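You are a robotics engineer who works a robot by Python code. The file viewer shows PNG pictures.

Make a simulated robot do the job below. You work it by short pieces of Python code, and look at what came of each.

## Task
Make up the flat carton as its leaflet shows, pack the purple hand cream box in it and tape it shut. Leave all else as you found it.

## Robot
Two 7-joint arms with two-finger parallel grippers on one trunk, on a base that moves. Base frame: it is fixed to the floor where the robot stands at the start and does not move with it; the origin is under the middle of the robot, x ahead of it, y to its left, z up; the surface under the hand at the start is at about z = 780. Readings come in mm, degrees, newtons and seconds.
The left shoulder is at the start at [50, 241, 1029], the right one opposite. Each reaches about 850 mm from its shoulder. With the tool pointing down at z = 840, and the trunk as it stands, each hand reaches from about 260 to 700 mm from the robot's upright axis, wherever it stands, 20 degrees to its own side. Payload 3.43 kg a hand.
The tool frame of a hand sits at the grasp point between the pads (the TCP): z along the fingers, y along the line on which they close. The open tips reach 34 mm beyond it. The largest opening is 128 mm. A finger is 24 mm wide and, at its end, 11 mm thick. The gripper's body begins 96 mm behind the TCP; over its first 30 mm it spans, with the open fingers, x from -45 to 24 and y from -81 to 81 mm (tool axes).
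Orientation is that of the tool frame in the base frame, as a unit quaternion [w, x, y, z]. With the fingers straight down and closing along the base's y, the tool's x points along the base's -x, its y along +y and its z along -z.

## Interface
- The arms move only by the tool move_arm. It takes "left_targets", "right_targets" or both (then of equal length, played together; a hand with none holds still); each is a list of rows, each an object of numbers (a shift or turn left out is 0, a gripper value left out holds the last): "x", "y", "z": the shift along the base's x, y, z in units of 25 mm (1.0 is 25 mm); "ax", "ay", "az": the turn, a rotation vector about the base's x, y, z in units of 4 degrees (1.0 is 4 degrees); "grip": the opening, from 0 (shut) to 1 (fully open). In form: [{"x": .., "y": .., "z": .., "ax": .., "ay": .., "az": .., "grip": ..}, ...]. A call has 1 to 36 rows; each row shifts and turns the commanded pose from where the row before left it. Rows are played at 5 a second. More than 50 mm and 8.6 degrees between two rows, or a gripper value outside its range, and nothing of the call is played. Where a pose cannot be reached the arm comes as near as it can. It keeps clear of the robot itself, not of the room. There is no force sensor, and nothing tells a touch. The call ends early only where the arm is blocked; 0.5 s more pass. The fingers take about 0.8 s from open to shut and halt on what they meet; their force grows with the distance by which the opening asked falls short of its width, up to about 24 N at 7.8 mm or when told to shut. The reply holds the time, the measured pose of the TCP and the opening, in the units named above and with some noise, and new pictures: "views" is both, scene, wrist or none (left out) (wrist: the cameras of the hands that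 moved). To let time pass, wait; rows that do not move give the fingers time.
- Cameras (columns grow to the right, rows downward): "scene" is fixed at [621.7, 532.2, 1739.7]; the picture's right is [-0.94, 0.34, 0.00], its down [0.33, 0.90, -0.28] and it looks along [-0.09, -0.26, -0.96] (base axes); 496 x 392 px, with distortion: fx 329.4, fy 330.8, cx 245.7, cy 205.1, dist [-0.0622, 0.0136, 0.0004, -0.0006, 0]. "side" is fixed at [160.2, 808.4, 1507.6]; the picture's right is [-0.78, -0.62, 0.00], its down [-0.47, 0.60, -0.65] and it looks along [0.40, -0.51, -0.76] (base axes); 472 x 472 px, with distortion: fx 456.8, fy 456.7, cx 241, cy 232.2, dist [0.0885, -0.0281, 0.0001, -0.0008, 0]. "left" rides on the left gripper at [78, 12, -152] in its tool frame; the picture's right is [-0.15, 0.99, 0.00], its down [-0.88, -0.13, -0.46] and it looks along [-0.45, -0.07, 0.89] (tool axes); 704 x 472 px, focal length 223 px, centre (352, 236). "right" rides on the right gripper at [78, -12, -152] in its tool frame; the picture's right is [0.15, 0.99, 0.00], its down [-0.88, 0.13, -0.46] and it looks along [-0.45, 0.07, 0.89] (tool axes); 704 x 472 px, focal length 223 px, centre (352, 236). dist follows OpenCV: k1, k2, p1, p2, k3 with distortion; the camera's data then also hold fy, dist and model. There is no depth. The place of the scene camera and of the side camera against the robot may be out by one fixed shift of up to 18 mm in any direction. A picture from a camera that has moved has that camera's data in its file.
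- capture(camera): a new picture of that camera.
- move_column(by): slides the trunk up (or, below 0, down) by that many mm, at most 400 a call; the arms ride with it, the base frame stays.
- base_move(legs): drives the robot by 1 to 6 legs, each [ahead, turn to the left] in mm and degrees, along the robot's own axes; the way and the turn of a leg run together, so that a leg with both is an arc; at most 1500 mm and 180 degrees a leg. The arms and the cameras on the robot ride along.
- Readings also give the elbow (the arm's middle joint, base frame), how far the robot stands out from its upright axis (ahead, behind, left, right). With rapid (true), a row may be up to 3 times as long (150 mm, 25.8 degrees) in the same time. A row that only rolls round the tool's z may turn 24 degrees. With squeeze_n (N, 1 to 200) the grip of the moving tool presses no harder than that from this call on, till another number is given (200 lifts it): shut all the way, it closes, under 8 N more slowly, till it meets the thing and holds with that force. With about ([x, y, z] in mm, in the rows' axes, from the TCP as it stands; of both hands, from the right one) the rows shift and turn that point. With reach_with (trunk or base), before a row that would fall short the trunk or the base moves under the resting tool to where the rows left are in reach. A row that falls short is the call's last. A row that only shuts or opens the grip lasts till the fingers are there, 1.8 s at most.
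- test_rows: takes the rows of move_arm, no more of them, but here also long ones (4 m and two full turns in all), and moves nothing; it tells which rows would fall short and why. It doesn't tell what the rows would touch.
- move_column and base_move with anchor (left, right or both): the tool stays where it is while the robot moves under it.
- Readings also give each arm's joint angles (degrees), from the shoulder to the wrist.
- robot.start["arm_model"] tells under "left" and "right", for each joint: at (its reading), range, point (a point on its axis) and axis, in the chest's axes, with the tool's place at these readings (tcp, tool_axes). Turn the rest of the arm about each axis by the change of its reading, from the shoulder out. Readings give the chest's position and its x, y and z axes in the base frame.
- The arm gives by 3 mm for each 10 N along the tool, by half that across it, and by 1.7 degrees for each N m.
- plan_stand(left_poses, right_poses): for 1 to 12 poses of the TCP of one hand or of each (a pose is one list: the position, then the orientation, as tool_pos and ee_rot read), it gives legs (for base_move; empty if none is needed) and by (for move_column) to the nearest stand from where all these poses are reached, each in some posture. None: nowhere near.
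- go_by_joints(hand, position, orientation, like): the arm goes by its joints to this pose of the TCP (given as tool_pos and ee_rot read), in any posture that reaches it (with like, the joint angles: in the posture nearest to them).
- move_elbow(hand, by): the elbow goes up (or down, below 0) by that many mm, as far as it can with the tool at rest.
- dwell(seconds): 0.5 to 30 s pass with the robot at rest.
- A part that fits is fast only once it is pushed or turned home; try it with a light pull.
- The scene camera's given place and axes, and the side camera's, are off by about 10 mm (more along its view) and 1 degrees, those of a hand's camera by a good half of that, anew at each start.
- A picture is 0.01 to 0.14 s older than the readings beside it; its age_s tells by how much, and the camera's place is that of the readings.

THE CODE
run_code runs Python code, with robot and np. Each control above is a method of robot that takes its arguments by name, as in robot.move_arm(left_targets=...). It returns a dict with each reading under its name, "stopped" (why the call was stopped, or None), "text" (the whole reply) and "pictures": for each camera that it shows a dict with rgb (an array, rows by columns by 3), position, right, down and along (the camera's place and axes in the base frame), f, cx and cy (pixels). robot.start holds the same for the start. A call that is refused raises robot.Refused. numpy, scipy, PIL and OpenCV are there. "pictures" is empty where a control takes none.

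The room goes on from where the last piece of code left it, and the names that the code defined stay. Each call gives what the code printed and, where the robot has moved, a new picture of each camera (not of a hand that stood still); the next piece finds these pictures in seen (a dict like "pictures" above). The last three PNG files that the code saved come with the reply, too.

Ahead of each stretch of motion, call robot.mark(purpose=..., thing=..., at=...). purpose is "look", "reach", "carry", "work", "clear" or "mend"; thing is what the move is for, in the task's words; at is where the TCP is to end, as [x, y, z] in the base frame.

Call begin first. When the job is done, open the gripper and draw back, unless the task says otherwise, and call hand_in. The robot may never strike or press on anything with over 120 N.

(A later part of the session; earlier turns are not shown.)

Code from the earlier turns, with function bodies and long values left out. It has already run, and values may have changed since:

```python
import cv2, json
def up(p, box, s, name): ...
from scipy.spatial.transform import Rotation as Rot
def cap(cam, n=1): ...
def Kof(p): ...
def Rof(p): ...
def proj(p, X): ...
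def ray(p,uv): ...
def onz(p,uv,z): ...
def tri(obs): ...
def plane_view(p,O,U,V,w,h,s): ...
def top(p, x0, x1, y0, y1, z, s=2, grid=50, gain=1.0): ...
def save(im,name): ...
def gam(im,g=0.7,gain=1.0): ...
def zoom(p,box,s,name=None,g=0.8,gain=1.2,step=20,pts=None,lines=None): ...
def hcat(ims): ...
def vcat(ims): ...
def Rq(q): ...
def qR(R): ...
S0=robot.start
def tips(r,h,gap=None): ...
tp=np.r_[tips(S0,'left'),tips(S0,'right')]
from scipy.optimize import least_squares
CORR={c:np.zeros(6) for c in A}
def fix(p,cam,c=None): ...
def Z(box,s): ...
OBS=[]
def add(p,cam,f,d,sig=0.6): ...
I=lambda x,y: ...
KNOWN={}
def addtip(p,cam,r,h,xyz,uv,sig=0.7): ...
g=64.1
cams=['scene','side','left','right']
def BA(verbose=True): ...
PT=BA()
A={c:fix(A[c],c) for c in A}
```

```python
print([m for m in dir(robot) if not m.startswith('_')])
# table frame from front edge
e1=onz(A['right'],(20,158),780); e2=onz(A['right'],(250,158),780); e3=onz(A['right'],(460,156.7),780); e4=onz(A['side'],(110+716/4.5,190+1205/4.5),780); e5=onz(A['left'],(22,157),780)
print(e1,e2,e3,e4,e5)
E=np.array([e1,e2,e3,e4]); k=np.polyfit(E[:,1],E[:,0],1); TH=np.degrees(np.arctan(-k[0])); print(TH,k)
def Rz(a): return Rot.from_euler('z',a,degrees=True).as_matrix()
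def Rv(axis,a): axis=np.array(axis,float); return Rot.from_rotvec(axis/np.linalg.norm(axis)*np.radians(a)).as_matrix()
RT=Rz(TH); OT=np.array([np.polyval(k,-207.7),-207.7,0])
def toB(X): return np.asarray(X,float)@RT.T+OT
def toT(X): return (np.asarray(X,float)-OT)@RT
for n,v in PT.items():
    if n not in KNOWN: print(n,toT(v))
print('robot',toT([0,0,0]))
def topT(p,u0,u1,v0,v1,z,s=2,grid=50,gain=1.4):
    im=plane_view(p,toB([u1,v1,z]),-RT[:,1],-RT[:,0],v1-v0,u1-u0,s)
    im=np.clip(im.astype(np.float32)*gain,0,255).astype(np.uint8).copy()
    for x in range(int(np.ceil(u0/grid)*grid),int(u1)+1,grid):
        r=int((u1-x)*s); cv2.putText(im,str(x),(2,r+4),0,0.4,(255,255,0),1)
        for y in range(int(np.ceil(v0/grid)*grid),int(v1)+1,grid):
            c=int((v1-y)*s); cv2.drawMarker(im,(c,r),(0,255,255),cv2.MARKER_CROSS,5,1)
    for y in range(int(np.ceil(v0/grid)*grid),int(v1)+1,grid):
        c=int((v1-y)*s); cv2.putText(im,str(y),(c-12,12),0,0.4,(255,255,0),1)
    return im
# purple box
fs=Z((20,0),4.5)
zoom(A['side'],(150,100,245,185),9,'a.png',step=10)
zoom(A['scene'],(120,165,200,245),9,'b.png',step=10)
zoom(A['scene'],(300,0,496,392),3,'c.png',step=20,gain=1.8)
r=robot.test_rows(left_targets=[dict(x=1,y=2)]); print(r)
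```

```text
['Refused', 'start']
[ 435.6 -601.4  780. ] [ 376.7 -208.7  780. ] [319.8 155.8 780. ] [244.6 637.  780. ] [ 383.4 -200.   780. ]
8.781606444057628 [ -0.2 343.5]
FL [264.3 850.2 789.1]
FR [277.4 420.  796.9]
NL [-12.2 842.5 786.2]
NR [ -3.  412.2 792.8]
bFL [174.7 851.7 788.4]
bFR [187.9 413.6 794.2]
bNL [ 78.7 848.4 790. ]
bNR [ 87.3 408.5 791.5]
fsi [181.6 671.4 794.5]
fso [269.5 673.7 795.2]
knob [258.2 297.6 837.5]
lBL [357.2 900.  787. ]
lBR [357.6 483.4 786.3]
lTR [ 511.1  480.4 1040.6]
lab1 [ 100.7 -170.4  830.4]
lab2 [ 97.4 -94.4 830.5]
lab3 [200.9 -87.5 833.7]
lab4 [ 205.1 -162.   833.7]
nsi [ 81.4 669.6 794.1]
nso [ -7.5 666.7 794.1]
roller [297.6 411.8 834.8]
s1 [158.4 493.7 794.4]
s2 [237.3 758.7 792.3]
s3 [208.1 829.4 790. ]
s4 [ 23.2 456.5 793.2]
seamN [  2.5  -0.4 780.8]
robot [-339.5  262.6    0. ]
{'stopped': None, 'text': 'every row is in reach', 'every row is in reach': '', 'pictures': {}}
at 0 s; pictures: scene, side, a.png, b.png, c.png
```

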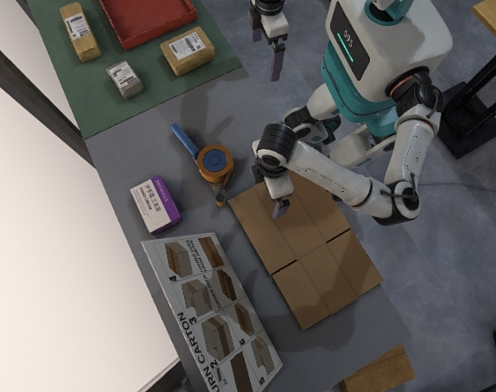

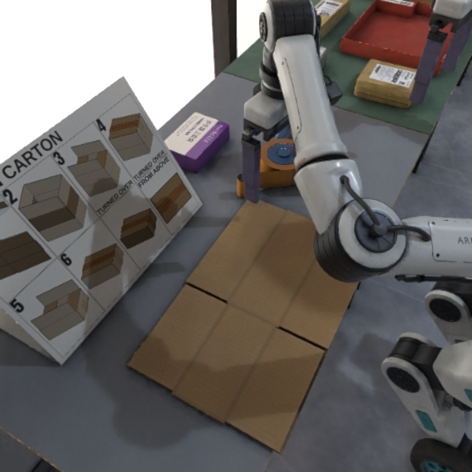

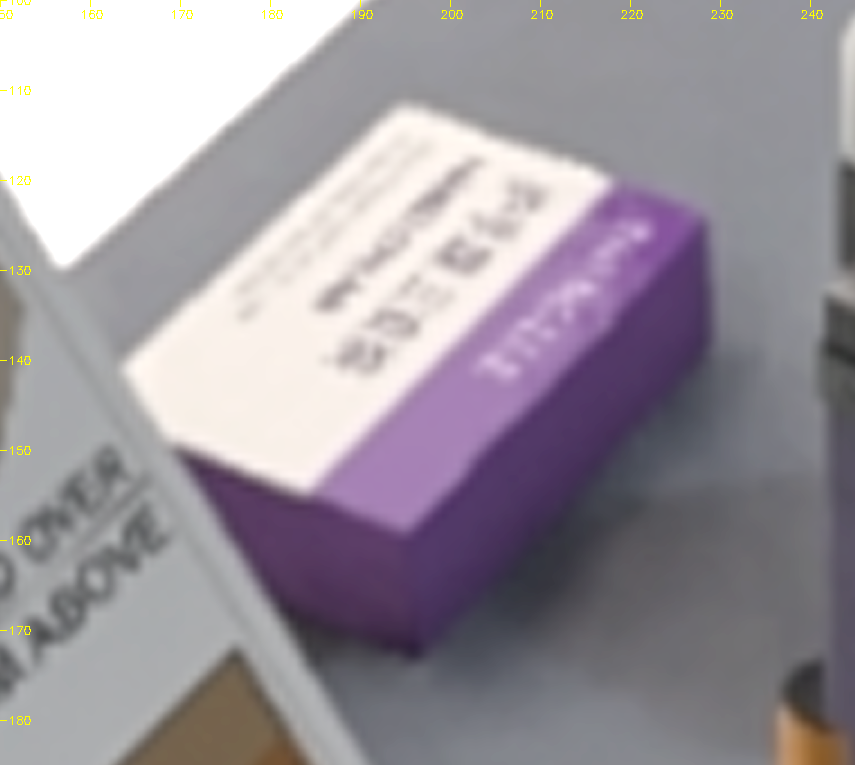

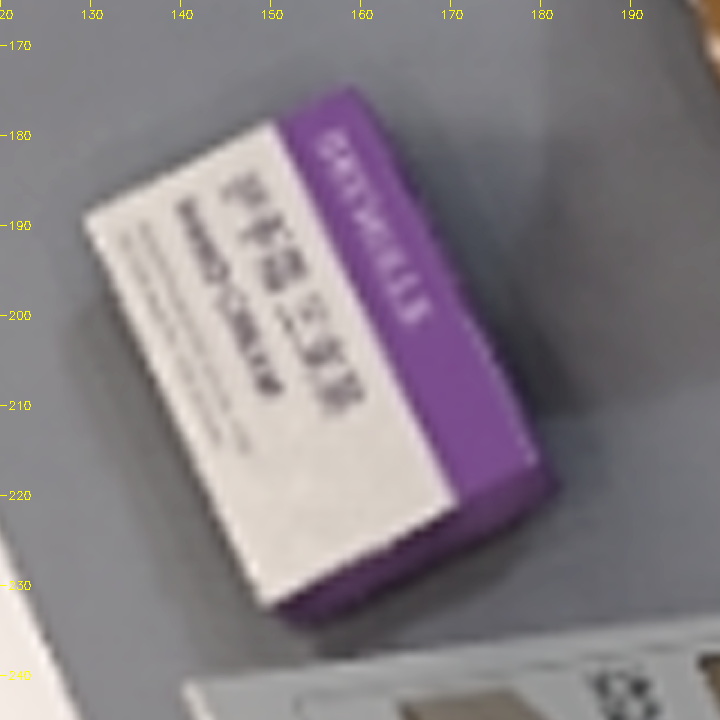

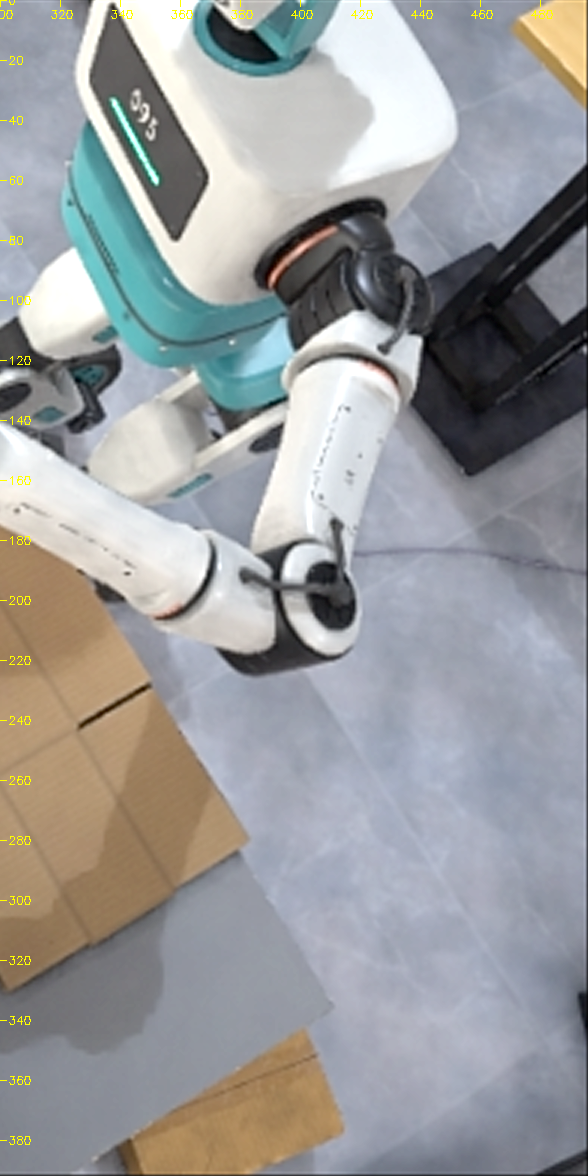

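```python
sc,sd=A['scene'],A['side']
fa=Z((150,100),9); fb=Z((120,165),9)
for n,a,b in [('farR',(403,101),(82,216)),('nearR',(708,212),(352,86)),('nearL',(407,529),(540,462)),('stripL',(313,494),(458,499)),('stripR',(617,177),(275,120))]:
    X,e=tri([(sd,fa(*a)),(sc,fb(*b))]); print(n,toT(X),e)
print('farL',toT(onz(sc,fb(264,607),828)),'bottom nearL',toT(onz(sd,fa(418,657),780)))
for uv in [(456,158),(463,81),(433,95),(496,135)]: print('floor',onz(sc,uv,0),toT(onz(sc,uv,0)))
print('desk',onz(sc,(470,9),750),'table corner',toT(onz(sc,(411,335),780)))
print('chest',onz(sc,(358,80),1100),onz(sc,(372,100),1000),onz(sc,(352,120),900))
AM=robot.start['arm_model']
def fk(h,q,allp=False):
    m=AM[h]; R=np.eye(3); t=np.zeros(3); P=[];Ax=[]
    for i in range(7):
        p=np.array(m['point'][i]); a=np.array(m['axis'][i]); a=a/np.linalg.norm(a)
        P.append(R@p+t); Ax.append(R@a)
        Ri=cv2.Rodrigues(a*np.radians(q[i]-m['at'][i]))[0]
        t=t+R@(p-Ri@p); R=R@Ri
    T=R@np.array(m['tcp'])+t; Rt=R@np.array(m['tool_axes']).T
    return (T,Rt,np.array(P),np.array(Ax)) if allp else (T,Rt)
def ik(h,T,R,q0,it=60,mid=0.0):
    lo,hi=np.array(AM[h]['range']).T; q=np.array(q0,float)
    for k in range(it):
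        t,r,P,Ax=fk(h,q,True)
        e=np.r_[T-t,200*Rot.from_matrix(R@r.T).as_rotvec()]
        J=np.r_[np.cross(Ax,t-P).T,200*Ax.T]
        free=np.ones(7)
        for _ in range(3):
            Jf=J*free
            dq=Jf.T@np.linalg.solve(Jf@Jf.T+25*np.eye(6),e)
            if mid and k<it-15:
                z=-mid*(((q-(lo+hi)/2)/((hi-lo)/2))**5)*free
                dq+=z-np.linalg.pinv(Jf)@(Jf@z)
            dq=np.degrees(dq); bad=((q<=lo)&(dq<0))|((q>=hi)&(dq>0))
            if not bad.any(): break
            free[bad]=0
        m=np.abs(dq).max()
        if m>15: dq*=15/m
        q=np.clip(q+dq,lo,hi)
        if np.linalg.norm(e)<0.3 and (not mid or m<0.2): break
    t,r=fk(h,q); return q,np.linalg.norm(np.r_[T-t,200*Rot.from_matrix(R@r.T).as_rotvec()])
def tool(z,x=None,y=None):
    z=np.array(z,float); z/=np.linalg.norm(z)
    if x is not None:
        x=np.array(x,float); x=x-z*(x@z); x/=np.linalg.norm(x); y=np.cross(z,x)
    else:
        y=np.array(y,float); y=y-z*(y@z); y/=np.linalg.norm(y); x=np.cross(y,z)
    return np.c_[x,y,z]
def chk(h,stand,poses,q0=None,lab=''):
    u,v,hd,zc=stand; Rc=Rz(hd); q=np.array(AM[h]['at'] if q0 is None else q0)
    for T,R in poses:
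        q,e=ik(h,Rc.T@(np.array(T,float)-[u,v,zc]),Rc.T@R,q,mid=0.1)
        el=Rc@fk(h,q,True)[2][3]+[u,v,zc]
        print(lab,h,np.round(T),'err %.0f'%e,np.round(q).astype(int),'elbow',np.round(el))
    return q
print(fk('left',AM['left']['at']))
```

```text
farR [524.2 255.8 825.7] [array([ 0.1, -0. ]), array([-0. ,  0.1])]
nearR [425.4 257.4 826.6] [array([ 0.1, -0. ]), array([-0.,  0.])]
nearL [424.4 404.5 826.3] [array([ 0.1, -0. ]), array([-0.,  0.])]
stripL [453.6 402.6 823.9] [array([ 0.3, -0.1]), array([-0.1,  0.2])]
stripR [453.6 257.  827.5] [array([ 0.3, -0.1]), array([-0.1,  0.2])]
farL [522.7 406.  828. ] bottom nearL [427.5 401.6 780. ]
floor [-804.   215.2    0. ] [-1101.2   598.      0. ]
floor [-1123.6  -239.5    -0. ] [-1486.4   197.5    -0. ]
floor [-880.6 -209.6    0. ] [-1241.8   189.9     0. ]
floor [-1124.9   164.2     0. ] [-1426.1   596.6     0. ]
desk [-585.9 -198.8  750. ] table corner [   0.4 1011.1  780. ]
chest [ 215.8  161.2 1100. ] [ 144.4  173.5 1000. ] [167.4 168.1 900. ]
(array([485.2, 304.9, -47.5]), array([[-1., -0.,  0.],
       [-0.,  1., -0.],
       [-0., -0., -1.]]))
at 0 s; pictures: none, as the robot has not moved
```

```python
sd_=lambda a:np.sin(np.radians(a)); cd_=lambda a:np.cos(np.radians(a))
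DN=[0,0,-1]
def evalstand(st):
    print('=====',st)
    chk('left',st,[([127,880,900],tool(DN,x=[0,1,0])),([127,863,815],tool(DN,x=[0,1,0])),([127,840,815],tool([0,-.6,-.8],x=[0,1,0]))],lab='open')
    chk('right',st,[([137,380,900],tool(DN,x=[0,-1,0])),([137,398,815],tool(DN,x=[0,-1,0])),([133,580,960],tool(DN,x=[0,-1,0])),([133,640,950],tool(DN,x=[0,-1,0]))],lab='open')
    for sx in (1,-1):
        chk('left',st,[([-60,760,960],tool([1,0,0],x=[0,sx,0])),([85,760,960],tool([1,0,0],x=[0,sx,0])),([160,720,1030],tool([.7,0,-.7],x=[0,sx,0])),([230,680,980],tool(DN,x=[0,sx,0]))],lab='stand%d'%sx)
    # gun
    hg=np.array([.2,-.98,0]); zt=-hg*.707+np.array([0,0,-.707]); Rg=tool(zt,x=[0,0,1])
    q=chk('right',st,[([295,215,815],Rg)],lab='gun')
    for zr in (980,890):
        L=[]
        for v,dz,ph in [(800,-60,35),(790,0,40),(660,0,40),(520,0,45),(510,-60,55),(500,-60,20)]:
            h=np.array([0,-sd_(ph),cd_(ph)]); zt=-h*.707+np.array([-.707,0,0])
            L.append((np.array([140,v,zr+dz])+200*h,tool(zt,x=[1,0,0])))
        chk('right',st,L,q,lab='tape')
    chk('right',st,[([474,330,835],tool(DN,x=[0,-1,0])),([140,650,850],tool(DN,x=[0,-1,0]))],lab='box')
evalstand((-310,450,28,1180))
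```

```text
===== (-310, 450, 28, 1180)
open left [127 880 900] err 138 [ 117   20 -147  107 -128   35 -172] elbow [-186.  900. 1296.]
open left [127 863 815] err 121 [ 105   19 -147   99 -134   31 -172] elbow [-164.  902. 1239.]
open left [127 840 815] err 60 [  70    8 -147    2 -164  -92 -130] elbow [-143.  846. 1057.]
open right [137 380 900] err 80 [ 137   45 -147  129  -87   50 -172] elbow [  94.  151. 1334.]
open right [137 398 815] err 4 [ 113   44 -147  120  -96   47 -172] elbow [ 137.  179. 1256.]
open right [133 580 960] err 0 [  98   28  -97   98  -83   85 -172] elbow [ 155.  281. 1218.]
open right [133 640 950] err 12 [  86   18  -83   86  -95   95 -172] elbow [ 148.  334. 1160.]
stand1 left [-60 760 960] err 114 [ 107   -5 -147  144 -164  115 -114] elbow [ -97.  795. 1253.]
stand1 left [ 85 760 960] err 92 [ 114   -6 -147  129 -164   97 -116] elbow [-106.  784. 1291.]
stand1 left [ 160  720 1030] err 0 [ 141    5 -147  112 -128   18 -161] elbow [-204.  801. 1409.]
stand1 left [230 680 980] err 139 [ 131  -10 -147   98 -102   17 -172] elbow [-136.  744. 1365.]
stand-1 left [-60 760 960] err 86 [ 110  113 -147  144 -164   -4  -52] elbow [-602.  896. 1126.]
stand-1 left [ 85 760 960] err 0 [  69   49 -115  123  -52  -60 -152] elbow [-310.  977. 1095.]
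stand-1 left [ 160  720 1030] err 0 [ 141    5 -147  112   52  -18 -161] elbow [-204.  801. 1409.]
stand-1 left [230 680 980] err 139 [ 131  -10 -147   98   78  -17 -172] elbow [-136.  743. 1365.]
gun right [295 215 815] err 0 [  52   74  -80   54  -35   75 -114] elbow [  60.   43. 1118.]
tape right [ 140.  685. 1084.] err 0 [ 91  18 -84  52 -39  92  51] elbow [ 149.  336. 1190.]
tape right [ 140.  661. 1133.] err 0 [ 94  24 -81  59 -36  92  52] elbow [ 154.  302. 1204.]
tape right [ 140.  531. 1133.] err 0 [ 93  47 -79  80 -33  94  53] elbow [ 147.  179. 1195.]
tape right [ 140.  379. 1121.] err 0 [ 88  71 -77  89 -29 103  41] elbow [  87.   64. 1181.]
tape right [ 140.  346. 1035.] err 0 [ 75  77 -81  88 -28  98  16] elbow [  62.   37. 1161.]
tape right [ 140.  432. 1108.] err 0 [101  55 -91  84 -35 106  60] elbow [ 130.  136. 1217.]
tape right [140. 685. 994.] err 0 [ 84  18 -87  51 -41  87  44] elbow [ 147.  336. 1147.]
tape right [ 140.  661. 1043.] err 0 [ 86  25 -84  61 -39  86  45] elbow [ 156.  295. 1162.]
tape right [ 140.  531. 1043.] err 0 [ 84  48 -83  82 -37  88  44] elbow [ 144.  172. 1160.]
tape right [ 140.  379. 1031.] err 0 [ 79  72 -81  90 -34  97  29] elbow [  83.   60. 1161.]
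tape right [140. 346. 945.] err 0 [ 66  73 -85  83 -31  93   4] elbow [  72.   50. 1138.]
tape right [ 140.  432. 1018.] err 0 [ 88  56 -88  86 -44 100  54] elbow [ 130.  132. 1174.]
box right [474 330 835] err 128 [ 104   43 -147   79 -113   35 -172] elbow [ 147.  188. 1218.]
box right [140 650 850] err 31 [  92   15 -110   80  -86   71 -172] elbow [ 144.  351. 1185.]
at 0 s; pictures: none, as the robot has not moved
```

```python
def evalstand(st):
    print('=====',st)
    q=chk('left',st,[([127,880,900],tool(DN,x=[0,-1,0])),([127,863,815],tool(DN,x=[0,-1,0])),([127,840,815],tool([0,-.77,-.64],x=[0,-1,0]))],lab='open')
    chk('right',st,[([137,380,900],tool(DN,x=[0,1,0])),([137,398,815],tool(DN,x=[0,1,0])),([133,580,960],tool(DN,x=[0,1,0])),([133,640,950],tool(DN,x=[0,1,0]))],lab='open')
    for sx in (-1,):
        chk('left',st,[([0,850,900],tool([.7,-.5,-.5],x=[0,sx,0])),([-60,760,960],tool([1,0,0],x=[0,sx,0])),([85,760,960],tool([1,0,0],x=[0,sx,0])),([160,720,1030],tool([.7,0,-.7],x=[0,sx,0])),([230,680,980],tool(DN,x=[0,sx,0]))],q,lab='stand%d'%sx)
    chk('right',st,[([474,330,835],tool(DN,x=[0,1,0])),([140,650,850],tool(DN,x=[0,1,0]))],lab='box')
    for h,s in (('left',1),('right',-1)):
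        L=[]
        for a in (-180,-135,-90,-45,0,45,90,135,180):
            L.append(([140,650+s*165,930],tool([0,-s,0],x=[sd_(a),0,cd_(a)])))
        q=ik(h,*(lambda T,R:(Rz(st[2]).T@(np.array(T)-[st[0],st[1],st[3]]),Rz(st[2]).T@R))(*L[4]),AM[h]['at'],mid=.1)[0]
        chk(h,st,L[4:],q,lab='flip+'); chk(h,st,L[4::-1],q,lab='flip-')
evalstand((-310,450,28,1180))
```

```text
===== (-310, 450, 28, 1180)
open left [127 880 900] err 0 [ 86  23 -90  62 -93  86 -79] elbow [-171.  916. 1157.]
open left [127 863 815] err 0 [ 78  20 -93  59 -96  78 -79] elbow [-164.  901. 1117.]
open left [127 840 815] err 28 [  70    8  -74    5  -62   99 -124] elbow [-131.  844. 1080.]
open right [137 380 900] err 0 [ 85  66 -94 125 -96  84  -3] elbow [ 102.   83. 1167.]
open right [137 398 815] err 0 [  76   60  -99  119 -107   75   -1] elbow [ 115.  110. 1135.]
open right [133 580 960] err 0 [ 96  28 -95  98 -85  87   8] elbow [ 156.  281. 1209.]
open right [133 640 950] err 0 [ 95  17 -96  86 -85  86   6] elbow [ 147.  340. 1205.]
stand-1 left [  0 850 900] err 0 [   3   41   -1  109  -91   67 -123] elbow [-445.  882.  948.]
stand-1 left [-60 760 960] err 0 [ -42   29   -6  140 -121    4 -132] elbow [-596.  741.  964.]
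stand-1 left [ 85 760 960] err 0 [ -12    3  -11  123 -139   26 -127] elbow [-427.  677.  873.]
stand-1 left [ 160  720 1030] err 0 [  70   28  -65  112 -134   80  -43] elbow [-200.  925. 1094.]
stand-1 left [230 680 980] err 0 [ 93 -22 -84  14 -94  94 -82] elbow [ -69.  701. 1197.]
box right [474 330 835] err 29 [ 78  30 -85  17 -92  80 -75] elbow [ 153.  269. 1125.]
box right [140 650 850] err 0 [ 80  14 -93  79 -98  83   4] elbow [ 139.  352. 1127.]
flip+ left [140 815 930] err 56 [  69   10 -114    5   12  115 -117] elbow [-143.  850. 1062.]
flip+ left [140 815 930] err 56 [  69   10 -114    5   12  115  -73] elbow [-143.  850. 1062.]
flip+ left [140 815 930] err 56 [  69   10 -114    5   12  115  -28] elbow [-143.  850. 1062.]
flip+ left [140 815 930] err 56 [  69   10 -115    5   13  115   17] elbow [-143.  850. 1062.]
flip+ left [140 815 930] err 56 [  69   10 -115    5   13  115   62] elbow [-143.  850. 1062.]
flip- left [140 815 930] err 56 [  69   10 -114    5   12  115 -117] elbow [-143.  850. 1062.]
flip- left [140 815 930] err 56 [  69   10 -107    5    6  115 -162] elbow [-142.  850. 1064.]
flip- left [140 815 930] err 76 [  50    7    5   40  -94  115 -172] elbow [-180.  840.  997.]
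flip- left [140 815 930] err 178 [  34   -2   22   78 -100  115 -172] elbow [-210.  774.  934.]
flip- left [140 815 930] err 296 [  29   -3   22   92  -95  115 -172] elbow [-229.  755.  917.]
flip+ right [140 485 930] err 0 [  -8   63  -24  109  -13   36 -120] elbow [ -26.   19. 1031.]
flip+ right [140 485 930] err 0 [  0  68 -35 109   0  36 -86] elbow [  -6.   17. 1055.]
flip+ right [140 485 930] err 0 [  8  72 -46 109  10  36 -48] elbow [   9.   19. 1072.]
flip+ right [140 485 930] err 0 [ 16  74 -56 109  16  37  -9] elbow [  20.   21. 1084.]
flip+ right [140 485 930] err 0 [ 24  75 -65 109  21  38  33] elbow [  27.   23. 1093.]
flip- right [140 485 930] err 0 [  -8   63  -24  109  -13   36 -120] elbow [ -26.   19. 1031.]
flip- right [140 485 930] err 0 [ -15   38    1  109  -54   51 -134] elbow [-101.   69.  941.]
flip- right [140 485 930] err 0 [ -11   16   16  109  -75   72 -167] elbow [-144.  161.  886.]
flip- right [140 485 930] err 213 [ -22   -1   16  120  -88   88 -172] elbow [-240.  214.  886.]
flip- right [140 485 930] err 0 [  22   75  -63  109 -160  -37 -147] elbow [  26.   22. 1091.]
at 0 s; pictures: none, as the robot has not moved
```

```python
def e1(st):
    print('=====',st)
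    q=chk('left',st,[([127,863,815],tool(DN,x=[0,-1,0])),([170,840,815],tool([0,-.77,-.64],x=[0,-1,0]))],lab='open')
    chk('right',st,[([137,398,815],tool(DN,x=[0,1,0])),([173,640,950],tool(DN,x=[0,1,0]))],lab='open')
    chk('left',st,[([40,850,900],tool([.7,-.5,-.5],x=[0,-1,0])),([-10,740,960],tool([1,0,0],x=[0,-1,0])),([125,740,960],tool([1,0,0],x=[0,-1,0])),([180,700,1030],tool([.7,0,-.7],x=[0,-1,0])),([230,660,980],tool(DN,x=[0,-1,0]))],q,lab='stand')
    for h,s in (('left',1),('right',-1)):
        L=[([140,640+s*165,z],tool([0,-s,-t],x=[sd_(a),0,cd_(a)])) for a,z,t in ((0,900,.25),(90,960,0),(180,880,.25))]
        chk(h,st,L,lab='flip+')
def e2(st):
    print('=====',st)
    hg=np.array([.2,-.98,0]); zt=-hg*.707+np.array([0,0,-.707]); Rg=tool(zt,x=[0,0,1])
    q=chk('right',st,[([295,215,815],Rg)],lab='gun')
    for zr in (980,890):
        L=[]
        for v,dz,ph in [(790,-60,35),(650,0,40),(510,0,45),(500,-60,55),(490,-60,10)]:
            h=np.array([0,-sd_(ph),cd_(ph)]); zt=-h*.707+np.array([-.707,0,0])
            L.append((np.array([140,v,zr+dz])+200*h,tool(zt,x=[1,0,0])))
        chk('right',st,L,q,lab='tape')
    chk('right',st,[([474,330,835],tool(DN,x=[0,1,0]))],lab='box')
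    chk('left',st,[([120,600,1000],tool([.7,0,-.7],x=[0,0,1])),([120,600,910],tool([.7,0,-.7],x=[0,0,1]))],lab='hold')
e1((-300,510,15,1180)); e2((-300,510,15,1130)); e2((-300,510,35,1130))
```

```text
===== (-300, 510, 15, 1180)
open left [127 863 815] err 0 [  75   41  -91   86 -101   78  -58] elbow [-133. 1000. 1115.]
open left [170 840 815] err 0 [  63   30  -73   36  -57   86 -109] elbow [-108.  954. 1059.]
open right [137 398 815] err 0 [  75   52  -97  114 -106   77  -11] elbow [  62.  116. 1126.]
open right [173 640 950] err 0 [ 94   8 -94  77 -85  87  -7] elbow [ 116.  345. 1199.]
stand left [ 40 850 900] err 0 [  29   88  -63  123  -41   10 -145] elbow [-374. 1060. 1162.]
stand left [-10 740 960] err 0 [  17   61  -91  143  -76  -74 -172] elbow [-335. 1021. 1019.]
stand left [125 740 960] err 0 [  57   48 -107  129  -49  -76 -164] elbow [-194. 1013. 1054.]
stand left [ 180  700 1030] err 0 [ 129   23 -128  122   58  -49 -170] elbow [-117.  920. 1355.]
stand left [230 660 980] err 339 [ 155   21 -147  106   91  -38 -172] elbow [-205.  892. 1437.]
flip+ left [140 805 900] err 0 [  59   37  -71   46  -33   93 -109] elbow [-140.  979. 1052.]
flip+ left [140 805 960] err 0 [ 63  37 -80  45 -13  97 -20] elbow [-135.  983. 1065.]
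flip+ left [140 805 880] err 0 [ 65  35 -91  41 -18  91  63] elbow [-124.  975. 1068.]
flip+ right [140 475 900] err 0 [  28   68  -59  106  -25   37 -105] elbow [ -47.   38. 1068.]
flip+ right [140 475 960] err 0 [ 37  70 -69 106   2  43 -36] elbow [ -40.   34. 1087.]
flip+ right [140 475 880] err 0 [ 51  68 -90 103  -4  35  56] elbow [ -17.   45. 1097.]
===== (-300, 510, 15, 1130)
gun right [295 215 815] err 0 [  65   57  -73   39  -52   91 -111] elbow [  40.   94. 1055.]
tape right [ 140.  675. 1084.] err 0 [ 97   6 -85  43 -34 102  49] elbow [ 111.  357. 1171.]
tape right [ 140.  521. 1133.] err 0 [101  34 -84  68 -27 104  49] elbow [ 105.  206. 1183.]
tape right [ 140.  369. 1121.] err 0 [102  56 -88  75 -24 114  37] elbow [  55.  102. 1170.]
tape right [ 140.  336. 1035.] err 0 [ 90  63 -90  76 -26 110  17] elbow [  34.   74. 1130.]
tape right [ 140.  455. 1117.] err 0 [ 121   28 -119   65  -20  115   50] elbow [  82.  227. 1268.]
tape right [140. 675. 994.] err 0 [ 89   8 -87  47 -39  96  43] elbow [ 116.  347. 1124.]
tape right [ 140.  521. 1043.] err 0 [ 91  37 -83  73 -34  99  43] elbow [ 106.  193. 1135.]
tape right [ 140.  369. 1031.] err 0 [ 91  58 -88  78 -31 108  28] elbow [  51.   93. 1134.]
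tape right [140. 336. 945.] err 0 [ 79  61 -90  74 -31 106   7] elbow [  37.   80. 1097.]
tape right [ 140.  455. 1027.] err 0 [ 104   34 -102   72  -36  110   54] elbow [ 103.  205. 1190.]
box right [474 330 835] err 53 [ 84  12 -86   2 -94  83 -86] elbow [ 118.  323. 1101.]
hold left [ 120  600 1000] err 0 [ 107   16  -96  126 -122   85  100] elbow [ -51.  896. 1218.]
hold left [120 600 910] err 0 [  99   13 -108  126 -138   82  107] elbow [ -35.  886. 1169.]
===== (-300, 510, 35, 1130)
gun right [295 215 815] err 0 [  54   91  -91   57  -24   80 -122] elbow [  66.   93. 1122.]
tape right [ 140.  675. 1084.] err 0 [ 90  43 -73  78 -40  92  64] elbow [ 189.  317. 1135.]
tape right [ 140.  521. 1133.] err 0 [ 91  68 -68  92 -30 101  61] elbow [ 149.  188. 1141.]
tape right [ 140.  369. 1121.] err 0 [ 86  91 -66  93 -24 115  45] elbow [  70.   96. 1137.]
tape right [ 140.  336. 1035.] err 0 [ 66  99 -70  93 -23 108  13] elbow [  35.   73. 1150.]
tape right [ 140.  455. 1117.] err 0 [ 123   65 -106   89  -29  115   71] elbow [ 139.  189. 1205.]
tape right [140. 675. 994.] err 0 [ 78  44 -71  81 -47  88  58] elbow [ 185.  308. 1087.]
tape right [ 140.  521. 1043.] err 0 [ 75  71 -64  97 -36  95  51] elbow [ 139.  173. 1109.]
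tape right [ 140.  369. 1031.] err 0 [ 67  94 -65  96 -29 106  28] elbow [  56.   86. 1140.]
tape right [140. 336. 945.] err 0 [ 57  96 -77  90 -27 101  -1] elbow [  49.   82. 1141.]
tape right [ 140.  455. 1027.] err 0 [ 92  70 -82  95 -42 111  70] elbow [ 144.  179. 1138.]
box right [474 330 835] err 0 [ 81  51 -85  32 -91  85 -75] elbow [ 181.  272. 1100.]
hold left [ 120  600 1000] err 0 [ 105   -2  -93  111 -123   74   87] elbow [-136.  884. 1209.]
hold left [120 600 910] err 0 [  97   -4 -105  111 -136   70   94] elbow [-123.  878. 1162.]
at 0 s; pictures: none, as the robot has not moved
```

```python
def show(r):
    print('t',r['time'],'stopped',r['stopped'])
    for h in ('left','right'):
        R=RT.T@Rq(r[h+'_ee_rot'])
        print(h,'T',toT(r[h+'_tool_pos']),'z',np.round(R[:,2],2).tolist(),'x',np.round(R[:,0],2).tolist(),'gap',r[h+'_finger_gap'],'q',np.round(r[h+'_joint angles']).astype(int),'el',toT(r[h+'_elbow']))
    b=r['robot x, y, heading']; print('base',toT([b[0],b[1],r['chest position'][2]]),'hd %.1f'%(b[2]-TH))
goal=toB([-310,515,0]); b=S0['robot x, y, heading']
d=goal[:2]-b[:2]; a1=np.degrees(np.arctan2(d[1],d[0])); print(d,a1)
robot.mark(purpose='reach',thing='flat carton',at=toB([127,866,816]).tolist())
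r=robot.move_column(by=150); show(r)
r=robot.base_move(legs=[[0,float(a1)],[float(np.linalg.norm(d)),0],[0,float(22+TH-a1)]]); show(r); print(r['text'])
LAST=r
```

```text
[ -8.3 254.6] 91.8620281862748
t 2.4 stopped None
left T [ 186.6  489.4 1130.2] z [-0.0, -0.0, -1.0] x [-0.99, 0.15, 0.0] gap 128.2 q [ 104   48  -76   84  -82  115 -141] el [ -10.9  677.2 1236.7]
right T [  21.3  169.6 1190.6] z [0.0, 0.0, -1.0] x [-0.99, 0.15, 0.0] gap 128.2 q [110  15 -68  92 -68 115 -94] el [ -55.8  -85.9 1292.1]
base [-340.7  262.1 1178.4] hd -8.8
t 11.0 stopped None
left T [  11.9  986.  1130. ] z [0.0, 0.0, -1.0] x [-0.92, -0.39, 0.0] gap 128.2 q [ 104   48  -76   85  -82  115 -141] el [-253.9 1044.5 1238. ]
right T [  43.1  628.1 1189.5] z [-0.0, 0.0, -1.0] x [-0.92, -0.39, -0.0] gap 128.2 q [110  15 -68  92 -68 115 -94] el [ 109.7  369.4 1291.1]
base [-316.5  515.8 1178.3] hd 23.0
time: 11.0
left_tool_pos: [236.8, 768.6, 1130.0]
left_ee_rot: [0.0, -0.275, 0.961, 0.0]
left_finger_gap: 128.2
left_joint angles: [104.0, 48.4, -75.7, 84.6, -82.3, 115.3, -140.8]
left_elbow: [-34.8, 785.8, 1238.0]
right_tool_pos: [322.3, 419.6, 1189.5]
right_ee_rot: [0.0, -0.274, 0.962, 0.001]
right_finger_gap: 128.2
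right_joint angles: [110.2, 14.7, -67.7, 91.5, -67.5, 115.3, -94.2]
right_elbow: [427.6, 174.1, 1291.1]
trunk travel left (down, up): [-350.0, 51.0]
robot x, y, heading: [-15.9, 253.7, 31.8]
stands out: [533.0, 280.0, 528.0, 367.0]
chest position: [-13.8, 255.0, 1178.3]
chest axes: [[0.8503, 0.5263, 0.0001], [-0.5263, 0.8503, -0.0002], [-0.0002, 0.0002, 1.0]]
at 11 s; pictures: scene, right, left, side
```

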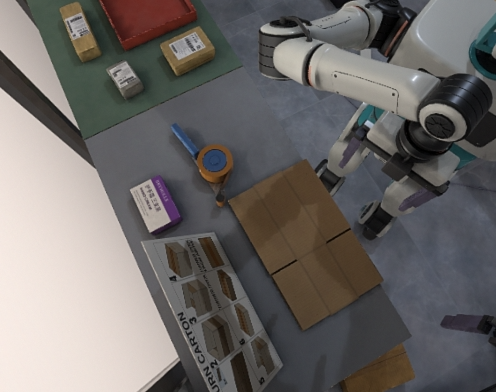

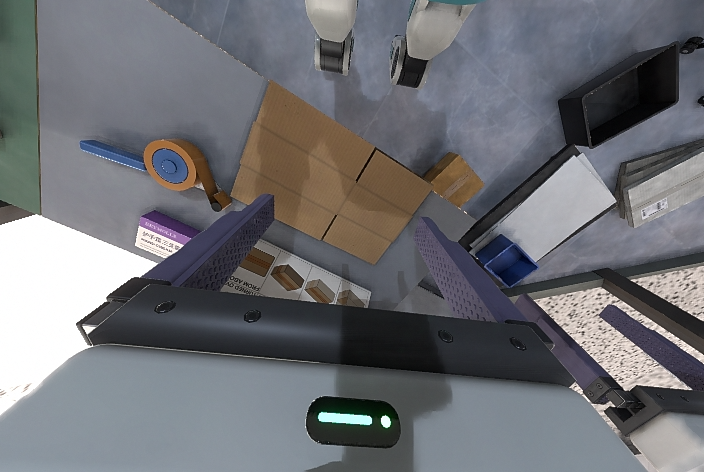

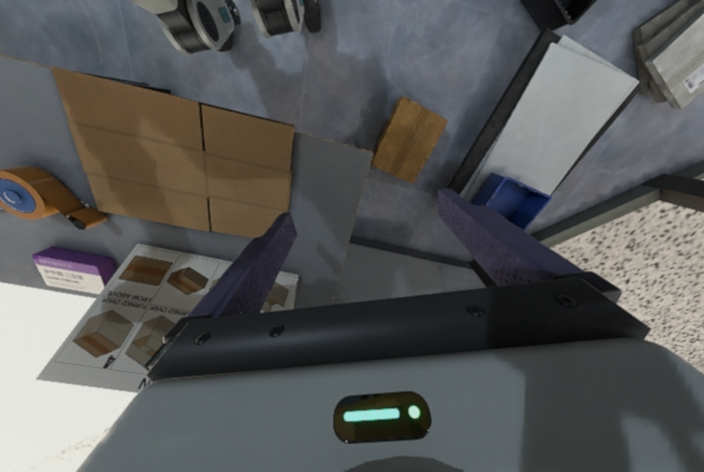

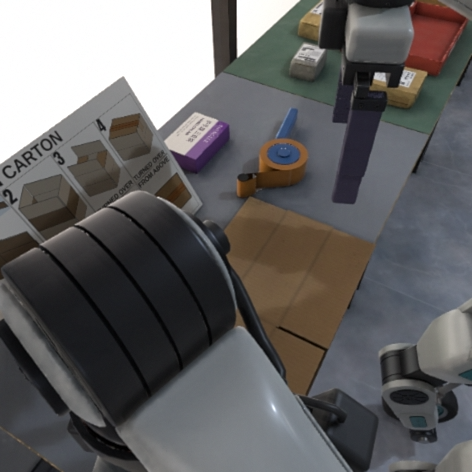

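```python
def look(cs=('scene','side','left','right'),n=4): return {c:fix(cap(c,n),c) for c in cs}
B=look()
pp=[v for k,v in PT.items() if k not in KNOWN]
zoom(B['right'],(70,60,450,310),3.7,'a.png',pts=pp)
zoom(B['left'],(0,50,380,330),3.7,'b.png',pts=pp,gain=1.5)
zoom(B['side'],(220,90,400,260),7,'c.png',pts=pp+list(tips(LAST,'right')));
```

```text
at 11 s; pictures: a.png, b.png, c.png
```

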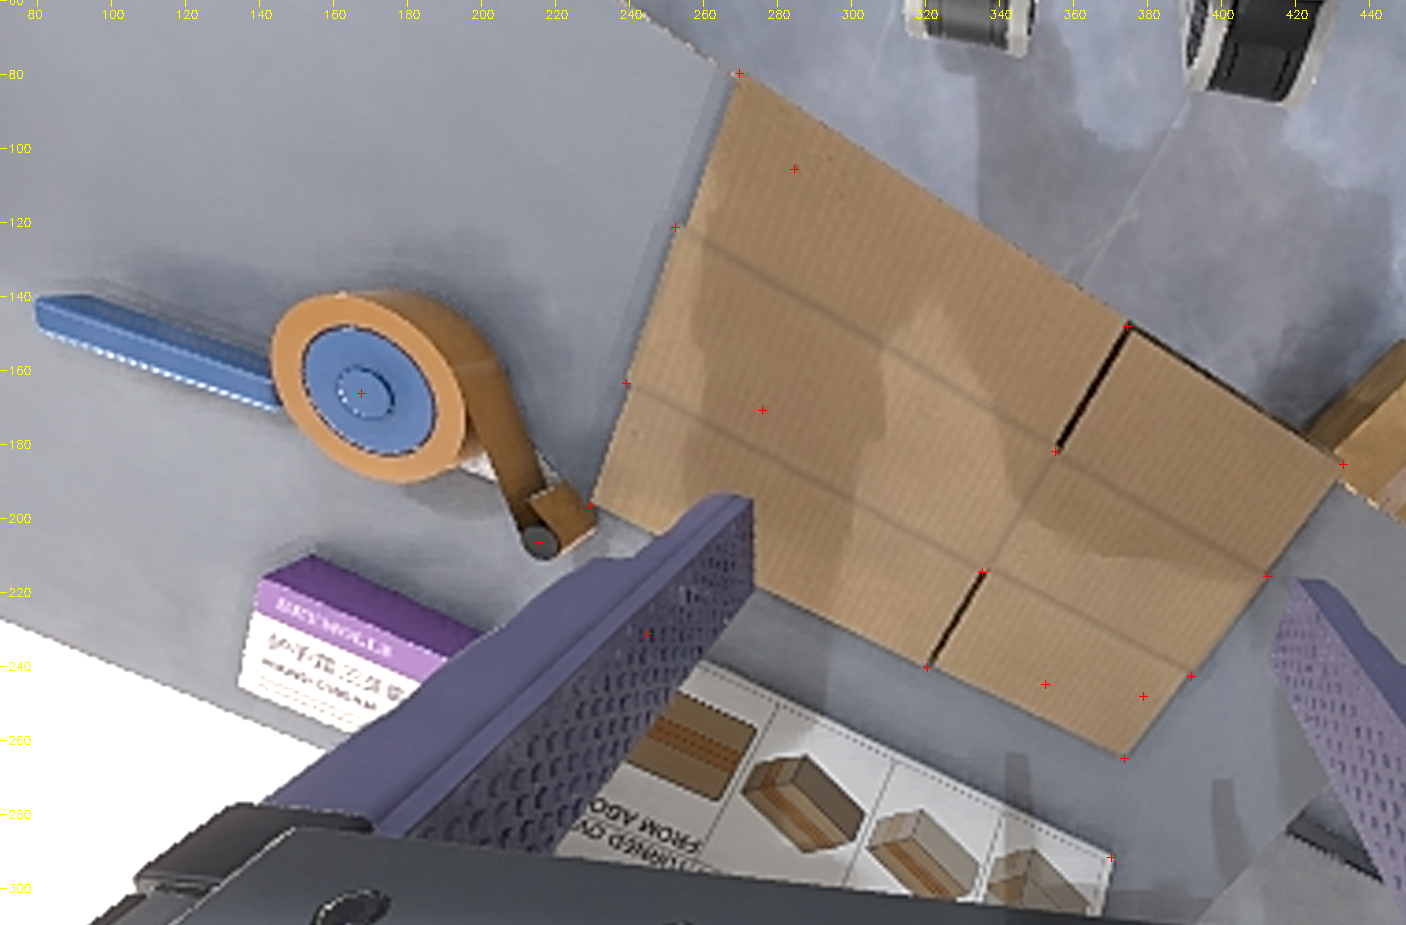

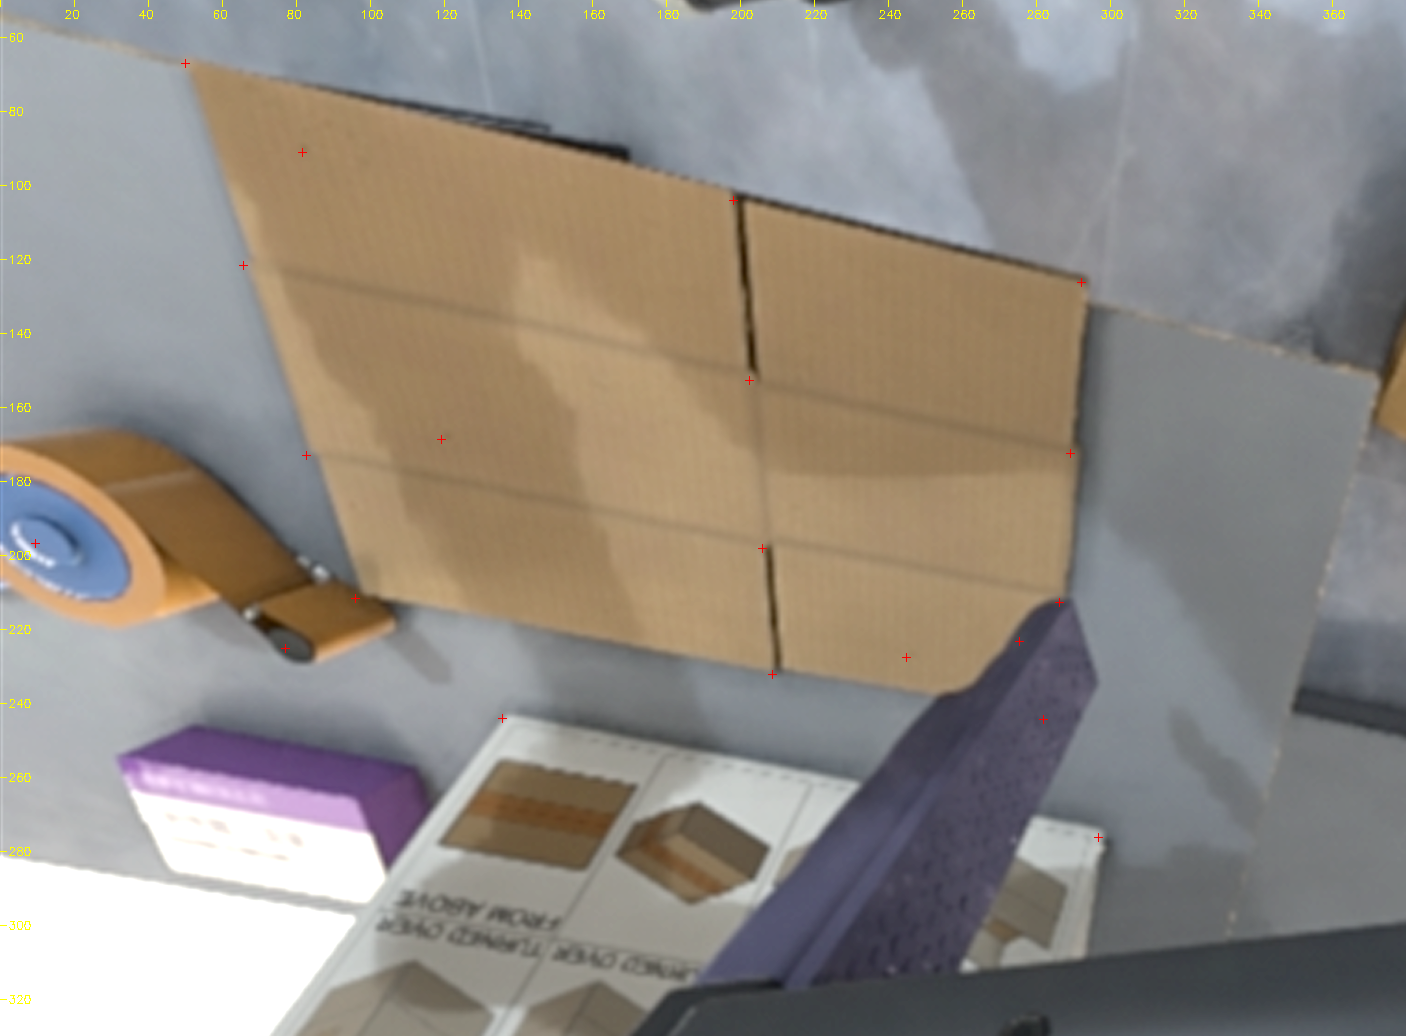

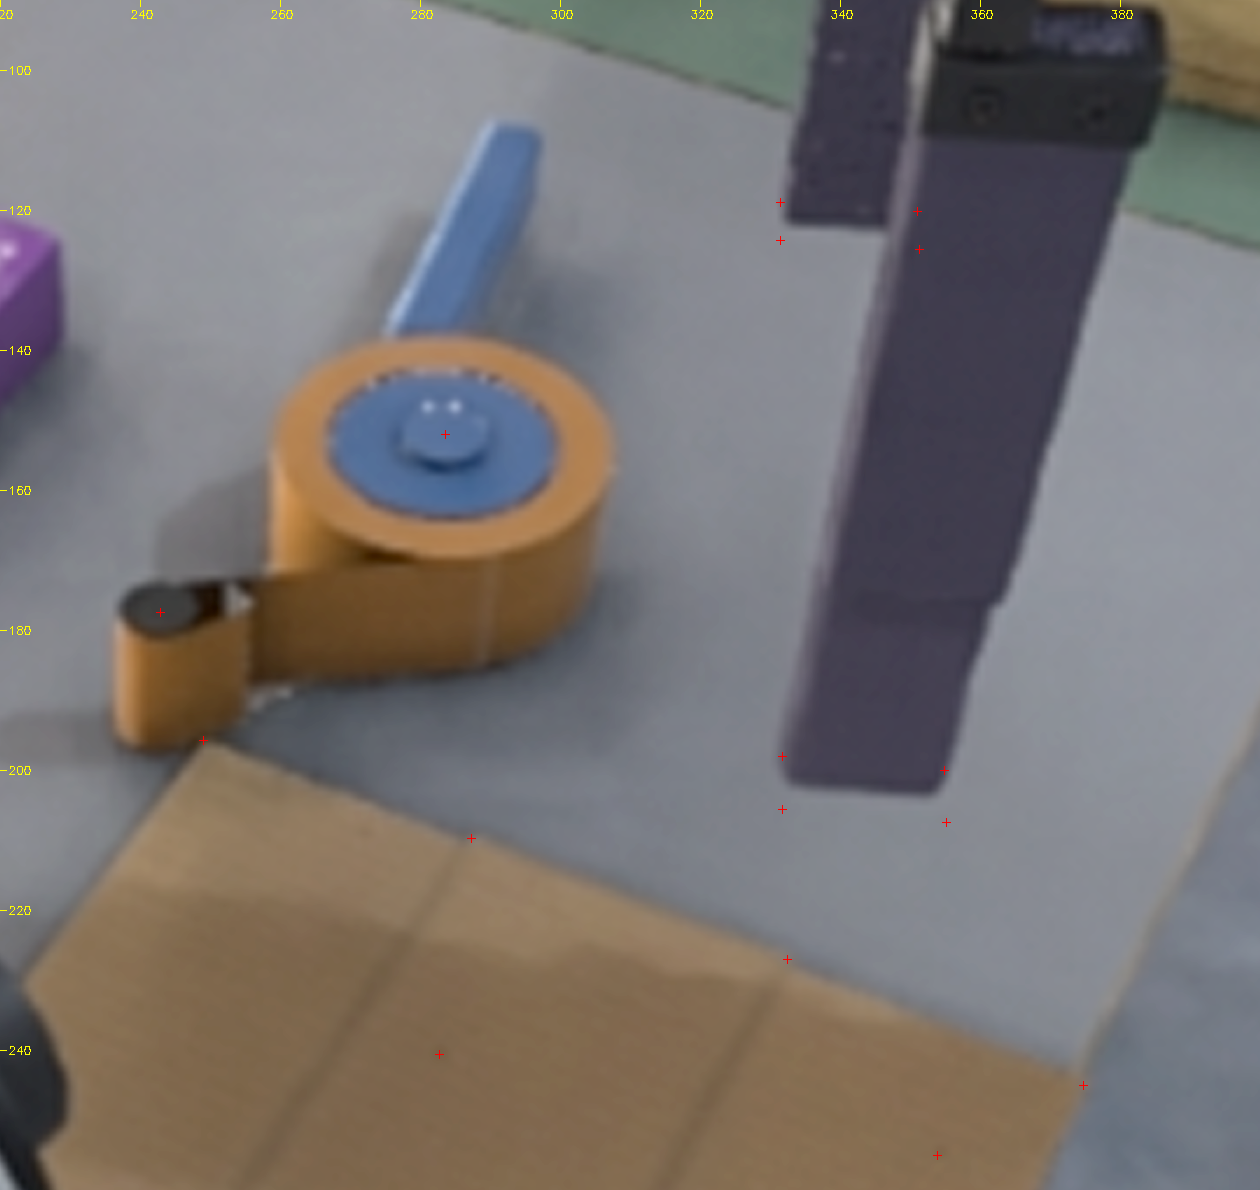

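```python
add(B['right'],'right',Z((70,60),3.7),dict(NR=(740,69),bNR=(676,226),bFR=(628,384),FR=(591,504),nso=(1130,324),nsi=(1058,451),fsi=(984,572),fso=(930,665),NL=(1340,466),bNL=(1267,578),bFL=(1191,677),FL=(1123,759),lBL=(1112,856),knob=(364,392),roller=(541,542)))
add(B['left'],'left',Z((0,50),3.7),dict(NR=(190,62),bNR=(247,262),bFR=(311,452),FR=(360,594),nso=(740,196),nsi=(755,376),fsi=(769,544),fso=(778,669),NL=(1087,281),bNL=(1078,450),lBR=(507,713),lBL=(1106,836),knob=(44,543),roller=(287,645),tcorner=(1379,374)),0.8)
add(A['scene'],'scene',I,dict(tcorner=(411,335)))
add(B['side'],'side',Z((220,90),7),dict(FR=(206,741),NR=(1084,1076),roller=(160,606)))
fz=Z((220,90),7)
for xyz,uv in [((-12,g+7,34),fz(785,785)),((12,g+7,34),fz(940,796)),((-12,-g,34),fz(785,222))]: addtip(B['side'],'side',LAST,'right',xyz,uv,0.8)
PT=BA()
for n,v in PT.items():
    if n not in KNOWN: print(n,toT(v))
r=robot.capture(camera='scene'); print(r.keys())
from scipy.spatial.transform import Slerp
from scipy.interpolate import PchipInterpolator, CubicSpline
def meas(n=5):
    rs=[robot.capture(camera='scene') for _ in range(n)]; out={}
    for h in ('left','right'):
        out[h]=(toT(np.mean([r[h+'_tool_pos'] for r in rs],0)), RT.T@Rot.from_matrix([Rq(r[h+'_ee_rot']) for r in rs]).mean().as_matrix(), np.mean([r[h+'_finger_gap'] for r in rs]))
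    return out
```

```text
scene [ -2.5  -2.  -17.8   0.4   0.3   0.5]
side [ 1.4  4.   3.1 -0.   0.3  0.3]
left [-7.5  4.8  3.6  0.5  0.8 -0.2]
right [ 1.4  0.1  1.4  0.2 -0.5  0.1]
rms 0.5673602736718466 [('right', 'k9', array([0.3, 1.4])), ('side', 'k22', array([-0.6,  1.8]))]
FL [264.3 851.  787.3]
FR [277.3 419.5 796.2]
NL [-12.3 843.  782.6]
NR [ -3.4 411.2 793.3]
bFL [174.4 852.5 786.6]
bFR [188.  413.7 794.2]
bNL [ 78.5 849.4 787.8]
bNR [ 87.  407.8 792. ]
fsi [181.4 671.9 792.7]
fso [269.3 674.4 793.4]
knob [258.4 297.6 837. ]
lBL [357.4 901.4 784.8]
lBR [358.  483.2 785.1]
lTR [ 511.5  481.2 1040.1]
lab1 [ 101.1 -171.1  830.8]
lab2 [ 97.7 -95.2 830.6]
lab3 [201.2 -88.7 833.4]
lab4 [ 205.5 -163.4  833.4]
nsi [ 80.8 670.  792.6]
nso [ -8.5 667.1 792.5]
roller [297.2 412.  836.3]
s1 [158.2 493.6 793.3]
s2 [237.2 759.4 790.5]
s3 [207.8 830.2 788.1]
s4 [ 22.7 455.8 793.3]
seamN [  2.5  -1.3 780.4]
tcorner [  -4.1 1013.7  768.8]
dict_keys(['stopped', 'text', 'taken', 'pictures'])
at 11 s; pictures: none, as the robot has not moved
```

```python
H=('left','right')
def pose_of(r,h): return toT(r[h+'_tool_pos']), RT.T@Rq(r[h+'_ee_rot'])
CMD={}
def sync(r,hs=H):
    for h in hs:
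        T,R=pose_of(r,h); CMD[h]=(T,R,CMD[h][2] if h in CMD else 1.0)
sync(LAST)
def ease(n):
    t=np.arange(1,n+1)/n; return 0.5*t+0.5*(3*t*t-2*t**3)
def seg(a,b,n,e=True):
    s=ease(n) if e else np.arange(1,n+1)/n
    rv=Rot.from_matrix(b[1]@a[1].T).as_rotvec()
    return [(np.array(a[0],float)*(1-t)+np.array(b[0],float)*t, Rot.from_rotvec(rv*t).as_matrix()@a[1], a[2]*(1-t)+b[2]*t) for t in s]
def spline(a,wps):
    """wps: list of (T,R,g,n); smooth through them, at rest at both ends"""
    P=[a]+[w[:3] for w in wps]; t=np.r_[0,np.cumsum([w[3] for w in wps])]
    tt=np.arange(1,t[-1]+1)
    X=np.array([np.r_[p[0],p[2]] for p in P],float)
    Q=[Rot.from_matrix(p[1]).as_quat() for p in P]
    for i in range(1,len(Q)):
        if Q[i]@Q[i-1]<0: Q[i]=-Q[i]
    if len(P)==2: return seg(P[0],P[1],int(t[-1]))
    Xi=PchipInterpolator(t,X)(tt); Qi=PchipInterpolator(t,np.array(Q))(tt)
    return [(x[:3],Rot.from_quat(q).as_matrix(),float(np.clip(x[3],0,1))) for x,q in zip(Xi,Qi)]
def rows(a,L):
    out=[]
    for p in L:
        d=RT@(np.array(p[0],float)-a[0])/25; w=RT@np.degrees(Rot.from_matrix(p[1]@a[1].T).as_rotvec())/4
        out.append(dict(x=float(d[0]),y=float(d[1]),z=float(d[2]),ax=float(w[0]),ay=float(w[1]),az=float(w[2]),grip=float(np.clip(p[2],0,1)))); a=p
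    return out
def pad(L,R):
    n=max(len(L or []),len(R or []))
    f=lambda X:None if X is None else list(X)+[X[-1]]*(n-len(X))
    return f(L),f(R),n
def stats(rw): return 'max %.0f mm %.1f deg'%(max(25*np.linalg.norm([r['x'],r['y'],r['z']]) for r in rw),max(4*np.linalg.norm([r['ax'],r['ay'],r['az']]) for r in rw))
def test(L=None,R=None):
    L,R,n=pad(L,R); kw={}
    for h,X in (('left',L),('right',R)):
        if X is not None:
            print(h,n,stats(rows(CMD[h],X)))
            k=int(np.ceil(n/36)); Y=X[k-1::k]+([X[-1]] if n%k else [])
            kw[h+'_targets']=rows(CMD[h],Y[:36])
    r=robot.test_rows(**kw); print(r['text']); return 'every row is in reach' in r['text']
def go(L=None,R=None,quiet=False,**k):
    global LAST
    L,R,n=pad(L,R)
    for i in range(0,n,36):
        kw={}
        for h,X in (('left',L),('right',R)):
            if X is not None: kw[h+'_targets']=rows(CMD[h],X[i:i+36])
        r=robot.move_arm(**kw,**k); LAST=r
        for h,X in (('left',L),('right',R)):
            if X is not None: p=X[i:i+36][-1]; CMD[h]=(np.array(p[0],float),p[1],p[2])
        if r['stopped']: print('STOPPED',r['text']); break
    if not quiet: show(r)
    for h in H:
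        T,Rm=pose_of(r,h); print(h,'meas-cmd',T-CMD[h][0],np.degrees(Rot.from_matrix(Rm@CMD[h][1].T).as_rotvec()),'gap',r[h+'_finger_gap'])
    return r
def mark(p,thing,T): robot.mark(purpose=p,thing=thing,at=[float(x) for x in toB(T)])
cv_=np.array([-11,440.2,0]); cv_/=np.linalg.norm(cv_); cu_=np.array([cv_[1],-cv_[0],0]); UP=np.array([0,0,1.])
P0c=np.array([137.5,410.8,780]); P2c=np.array([126.5,851,780])
RL=tool(DN,x=-cv_); RR=tool(DN,x=cv_)
L=seg(CMD['left'],(P2c+cv_*28+UP*70,RL,0.39),16)
R=seg(CMD['right'],(P0c-cv_*28+UP*70,RR,0.39),18)
if test(L,R):
    mark('reach','flat carton',R[-1][0]); go(L,R)
```

```text
left 18 max 25 mm 5.3 deg
right 18 max 30 mm 7.7 deg
every row is in reach
t 15.4 stopped None
left T [128.  878.5 851.9] z [0.0, -0.0, -1.0] x [0.02, -1.0, 0.0] gap 50.1 q [ 85  27 -99  74 -92  78 -64] el [-146.8  980.2 1147.8]
right T [135.9 381.7 849.3] z [-0.0, 0.0, -1.0] x [-0.03, 1.0, 0.0] gap 50.3 q [  90   69 -109  122 -100   74  -14] el [  56.3  106.  1173.8]
base [-316.5  515.7 1182.1] hd 22.9
left meas-cmd [ 2.2 -0.5  1.9] [-0.1 -0.1 -0.2] gap 50.1
right meas-cmd [-2.3 -1.1 -0.7] [0.1 0.2 0. ] gap 50.3
at 15 s; pictures: scene, right, left, side
```

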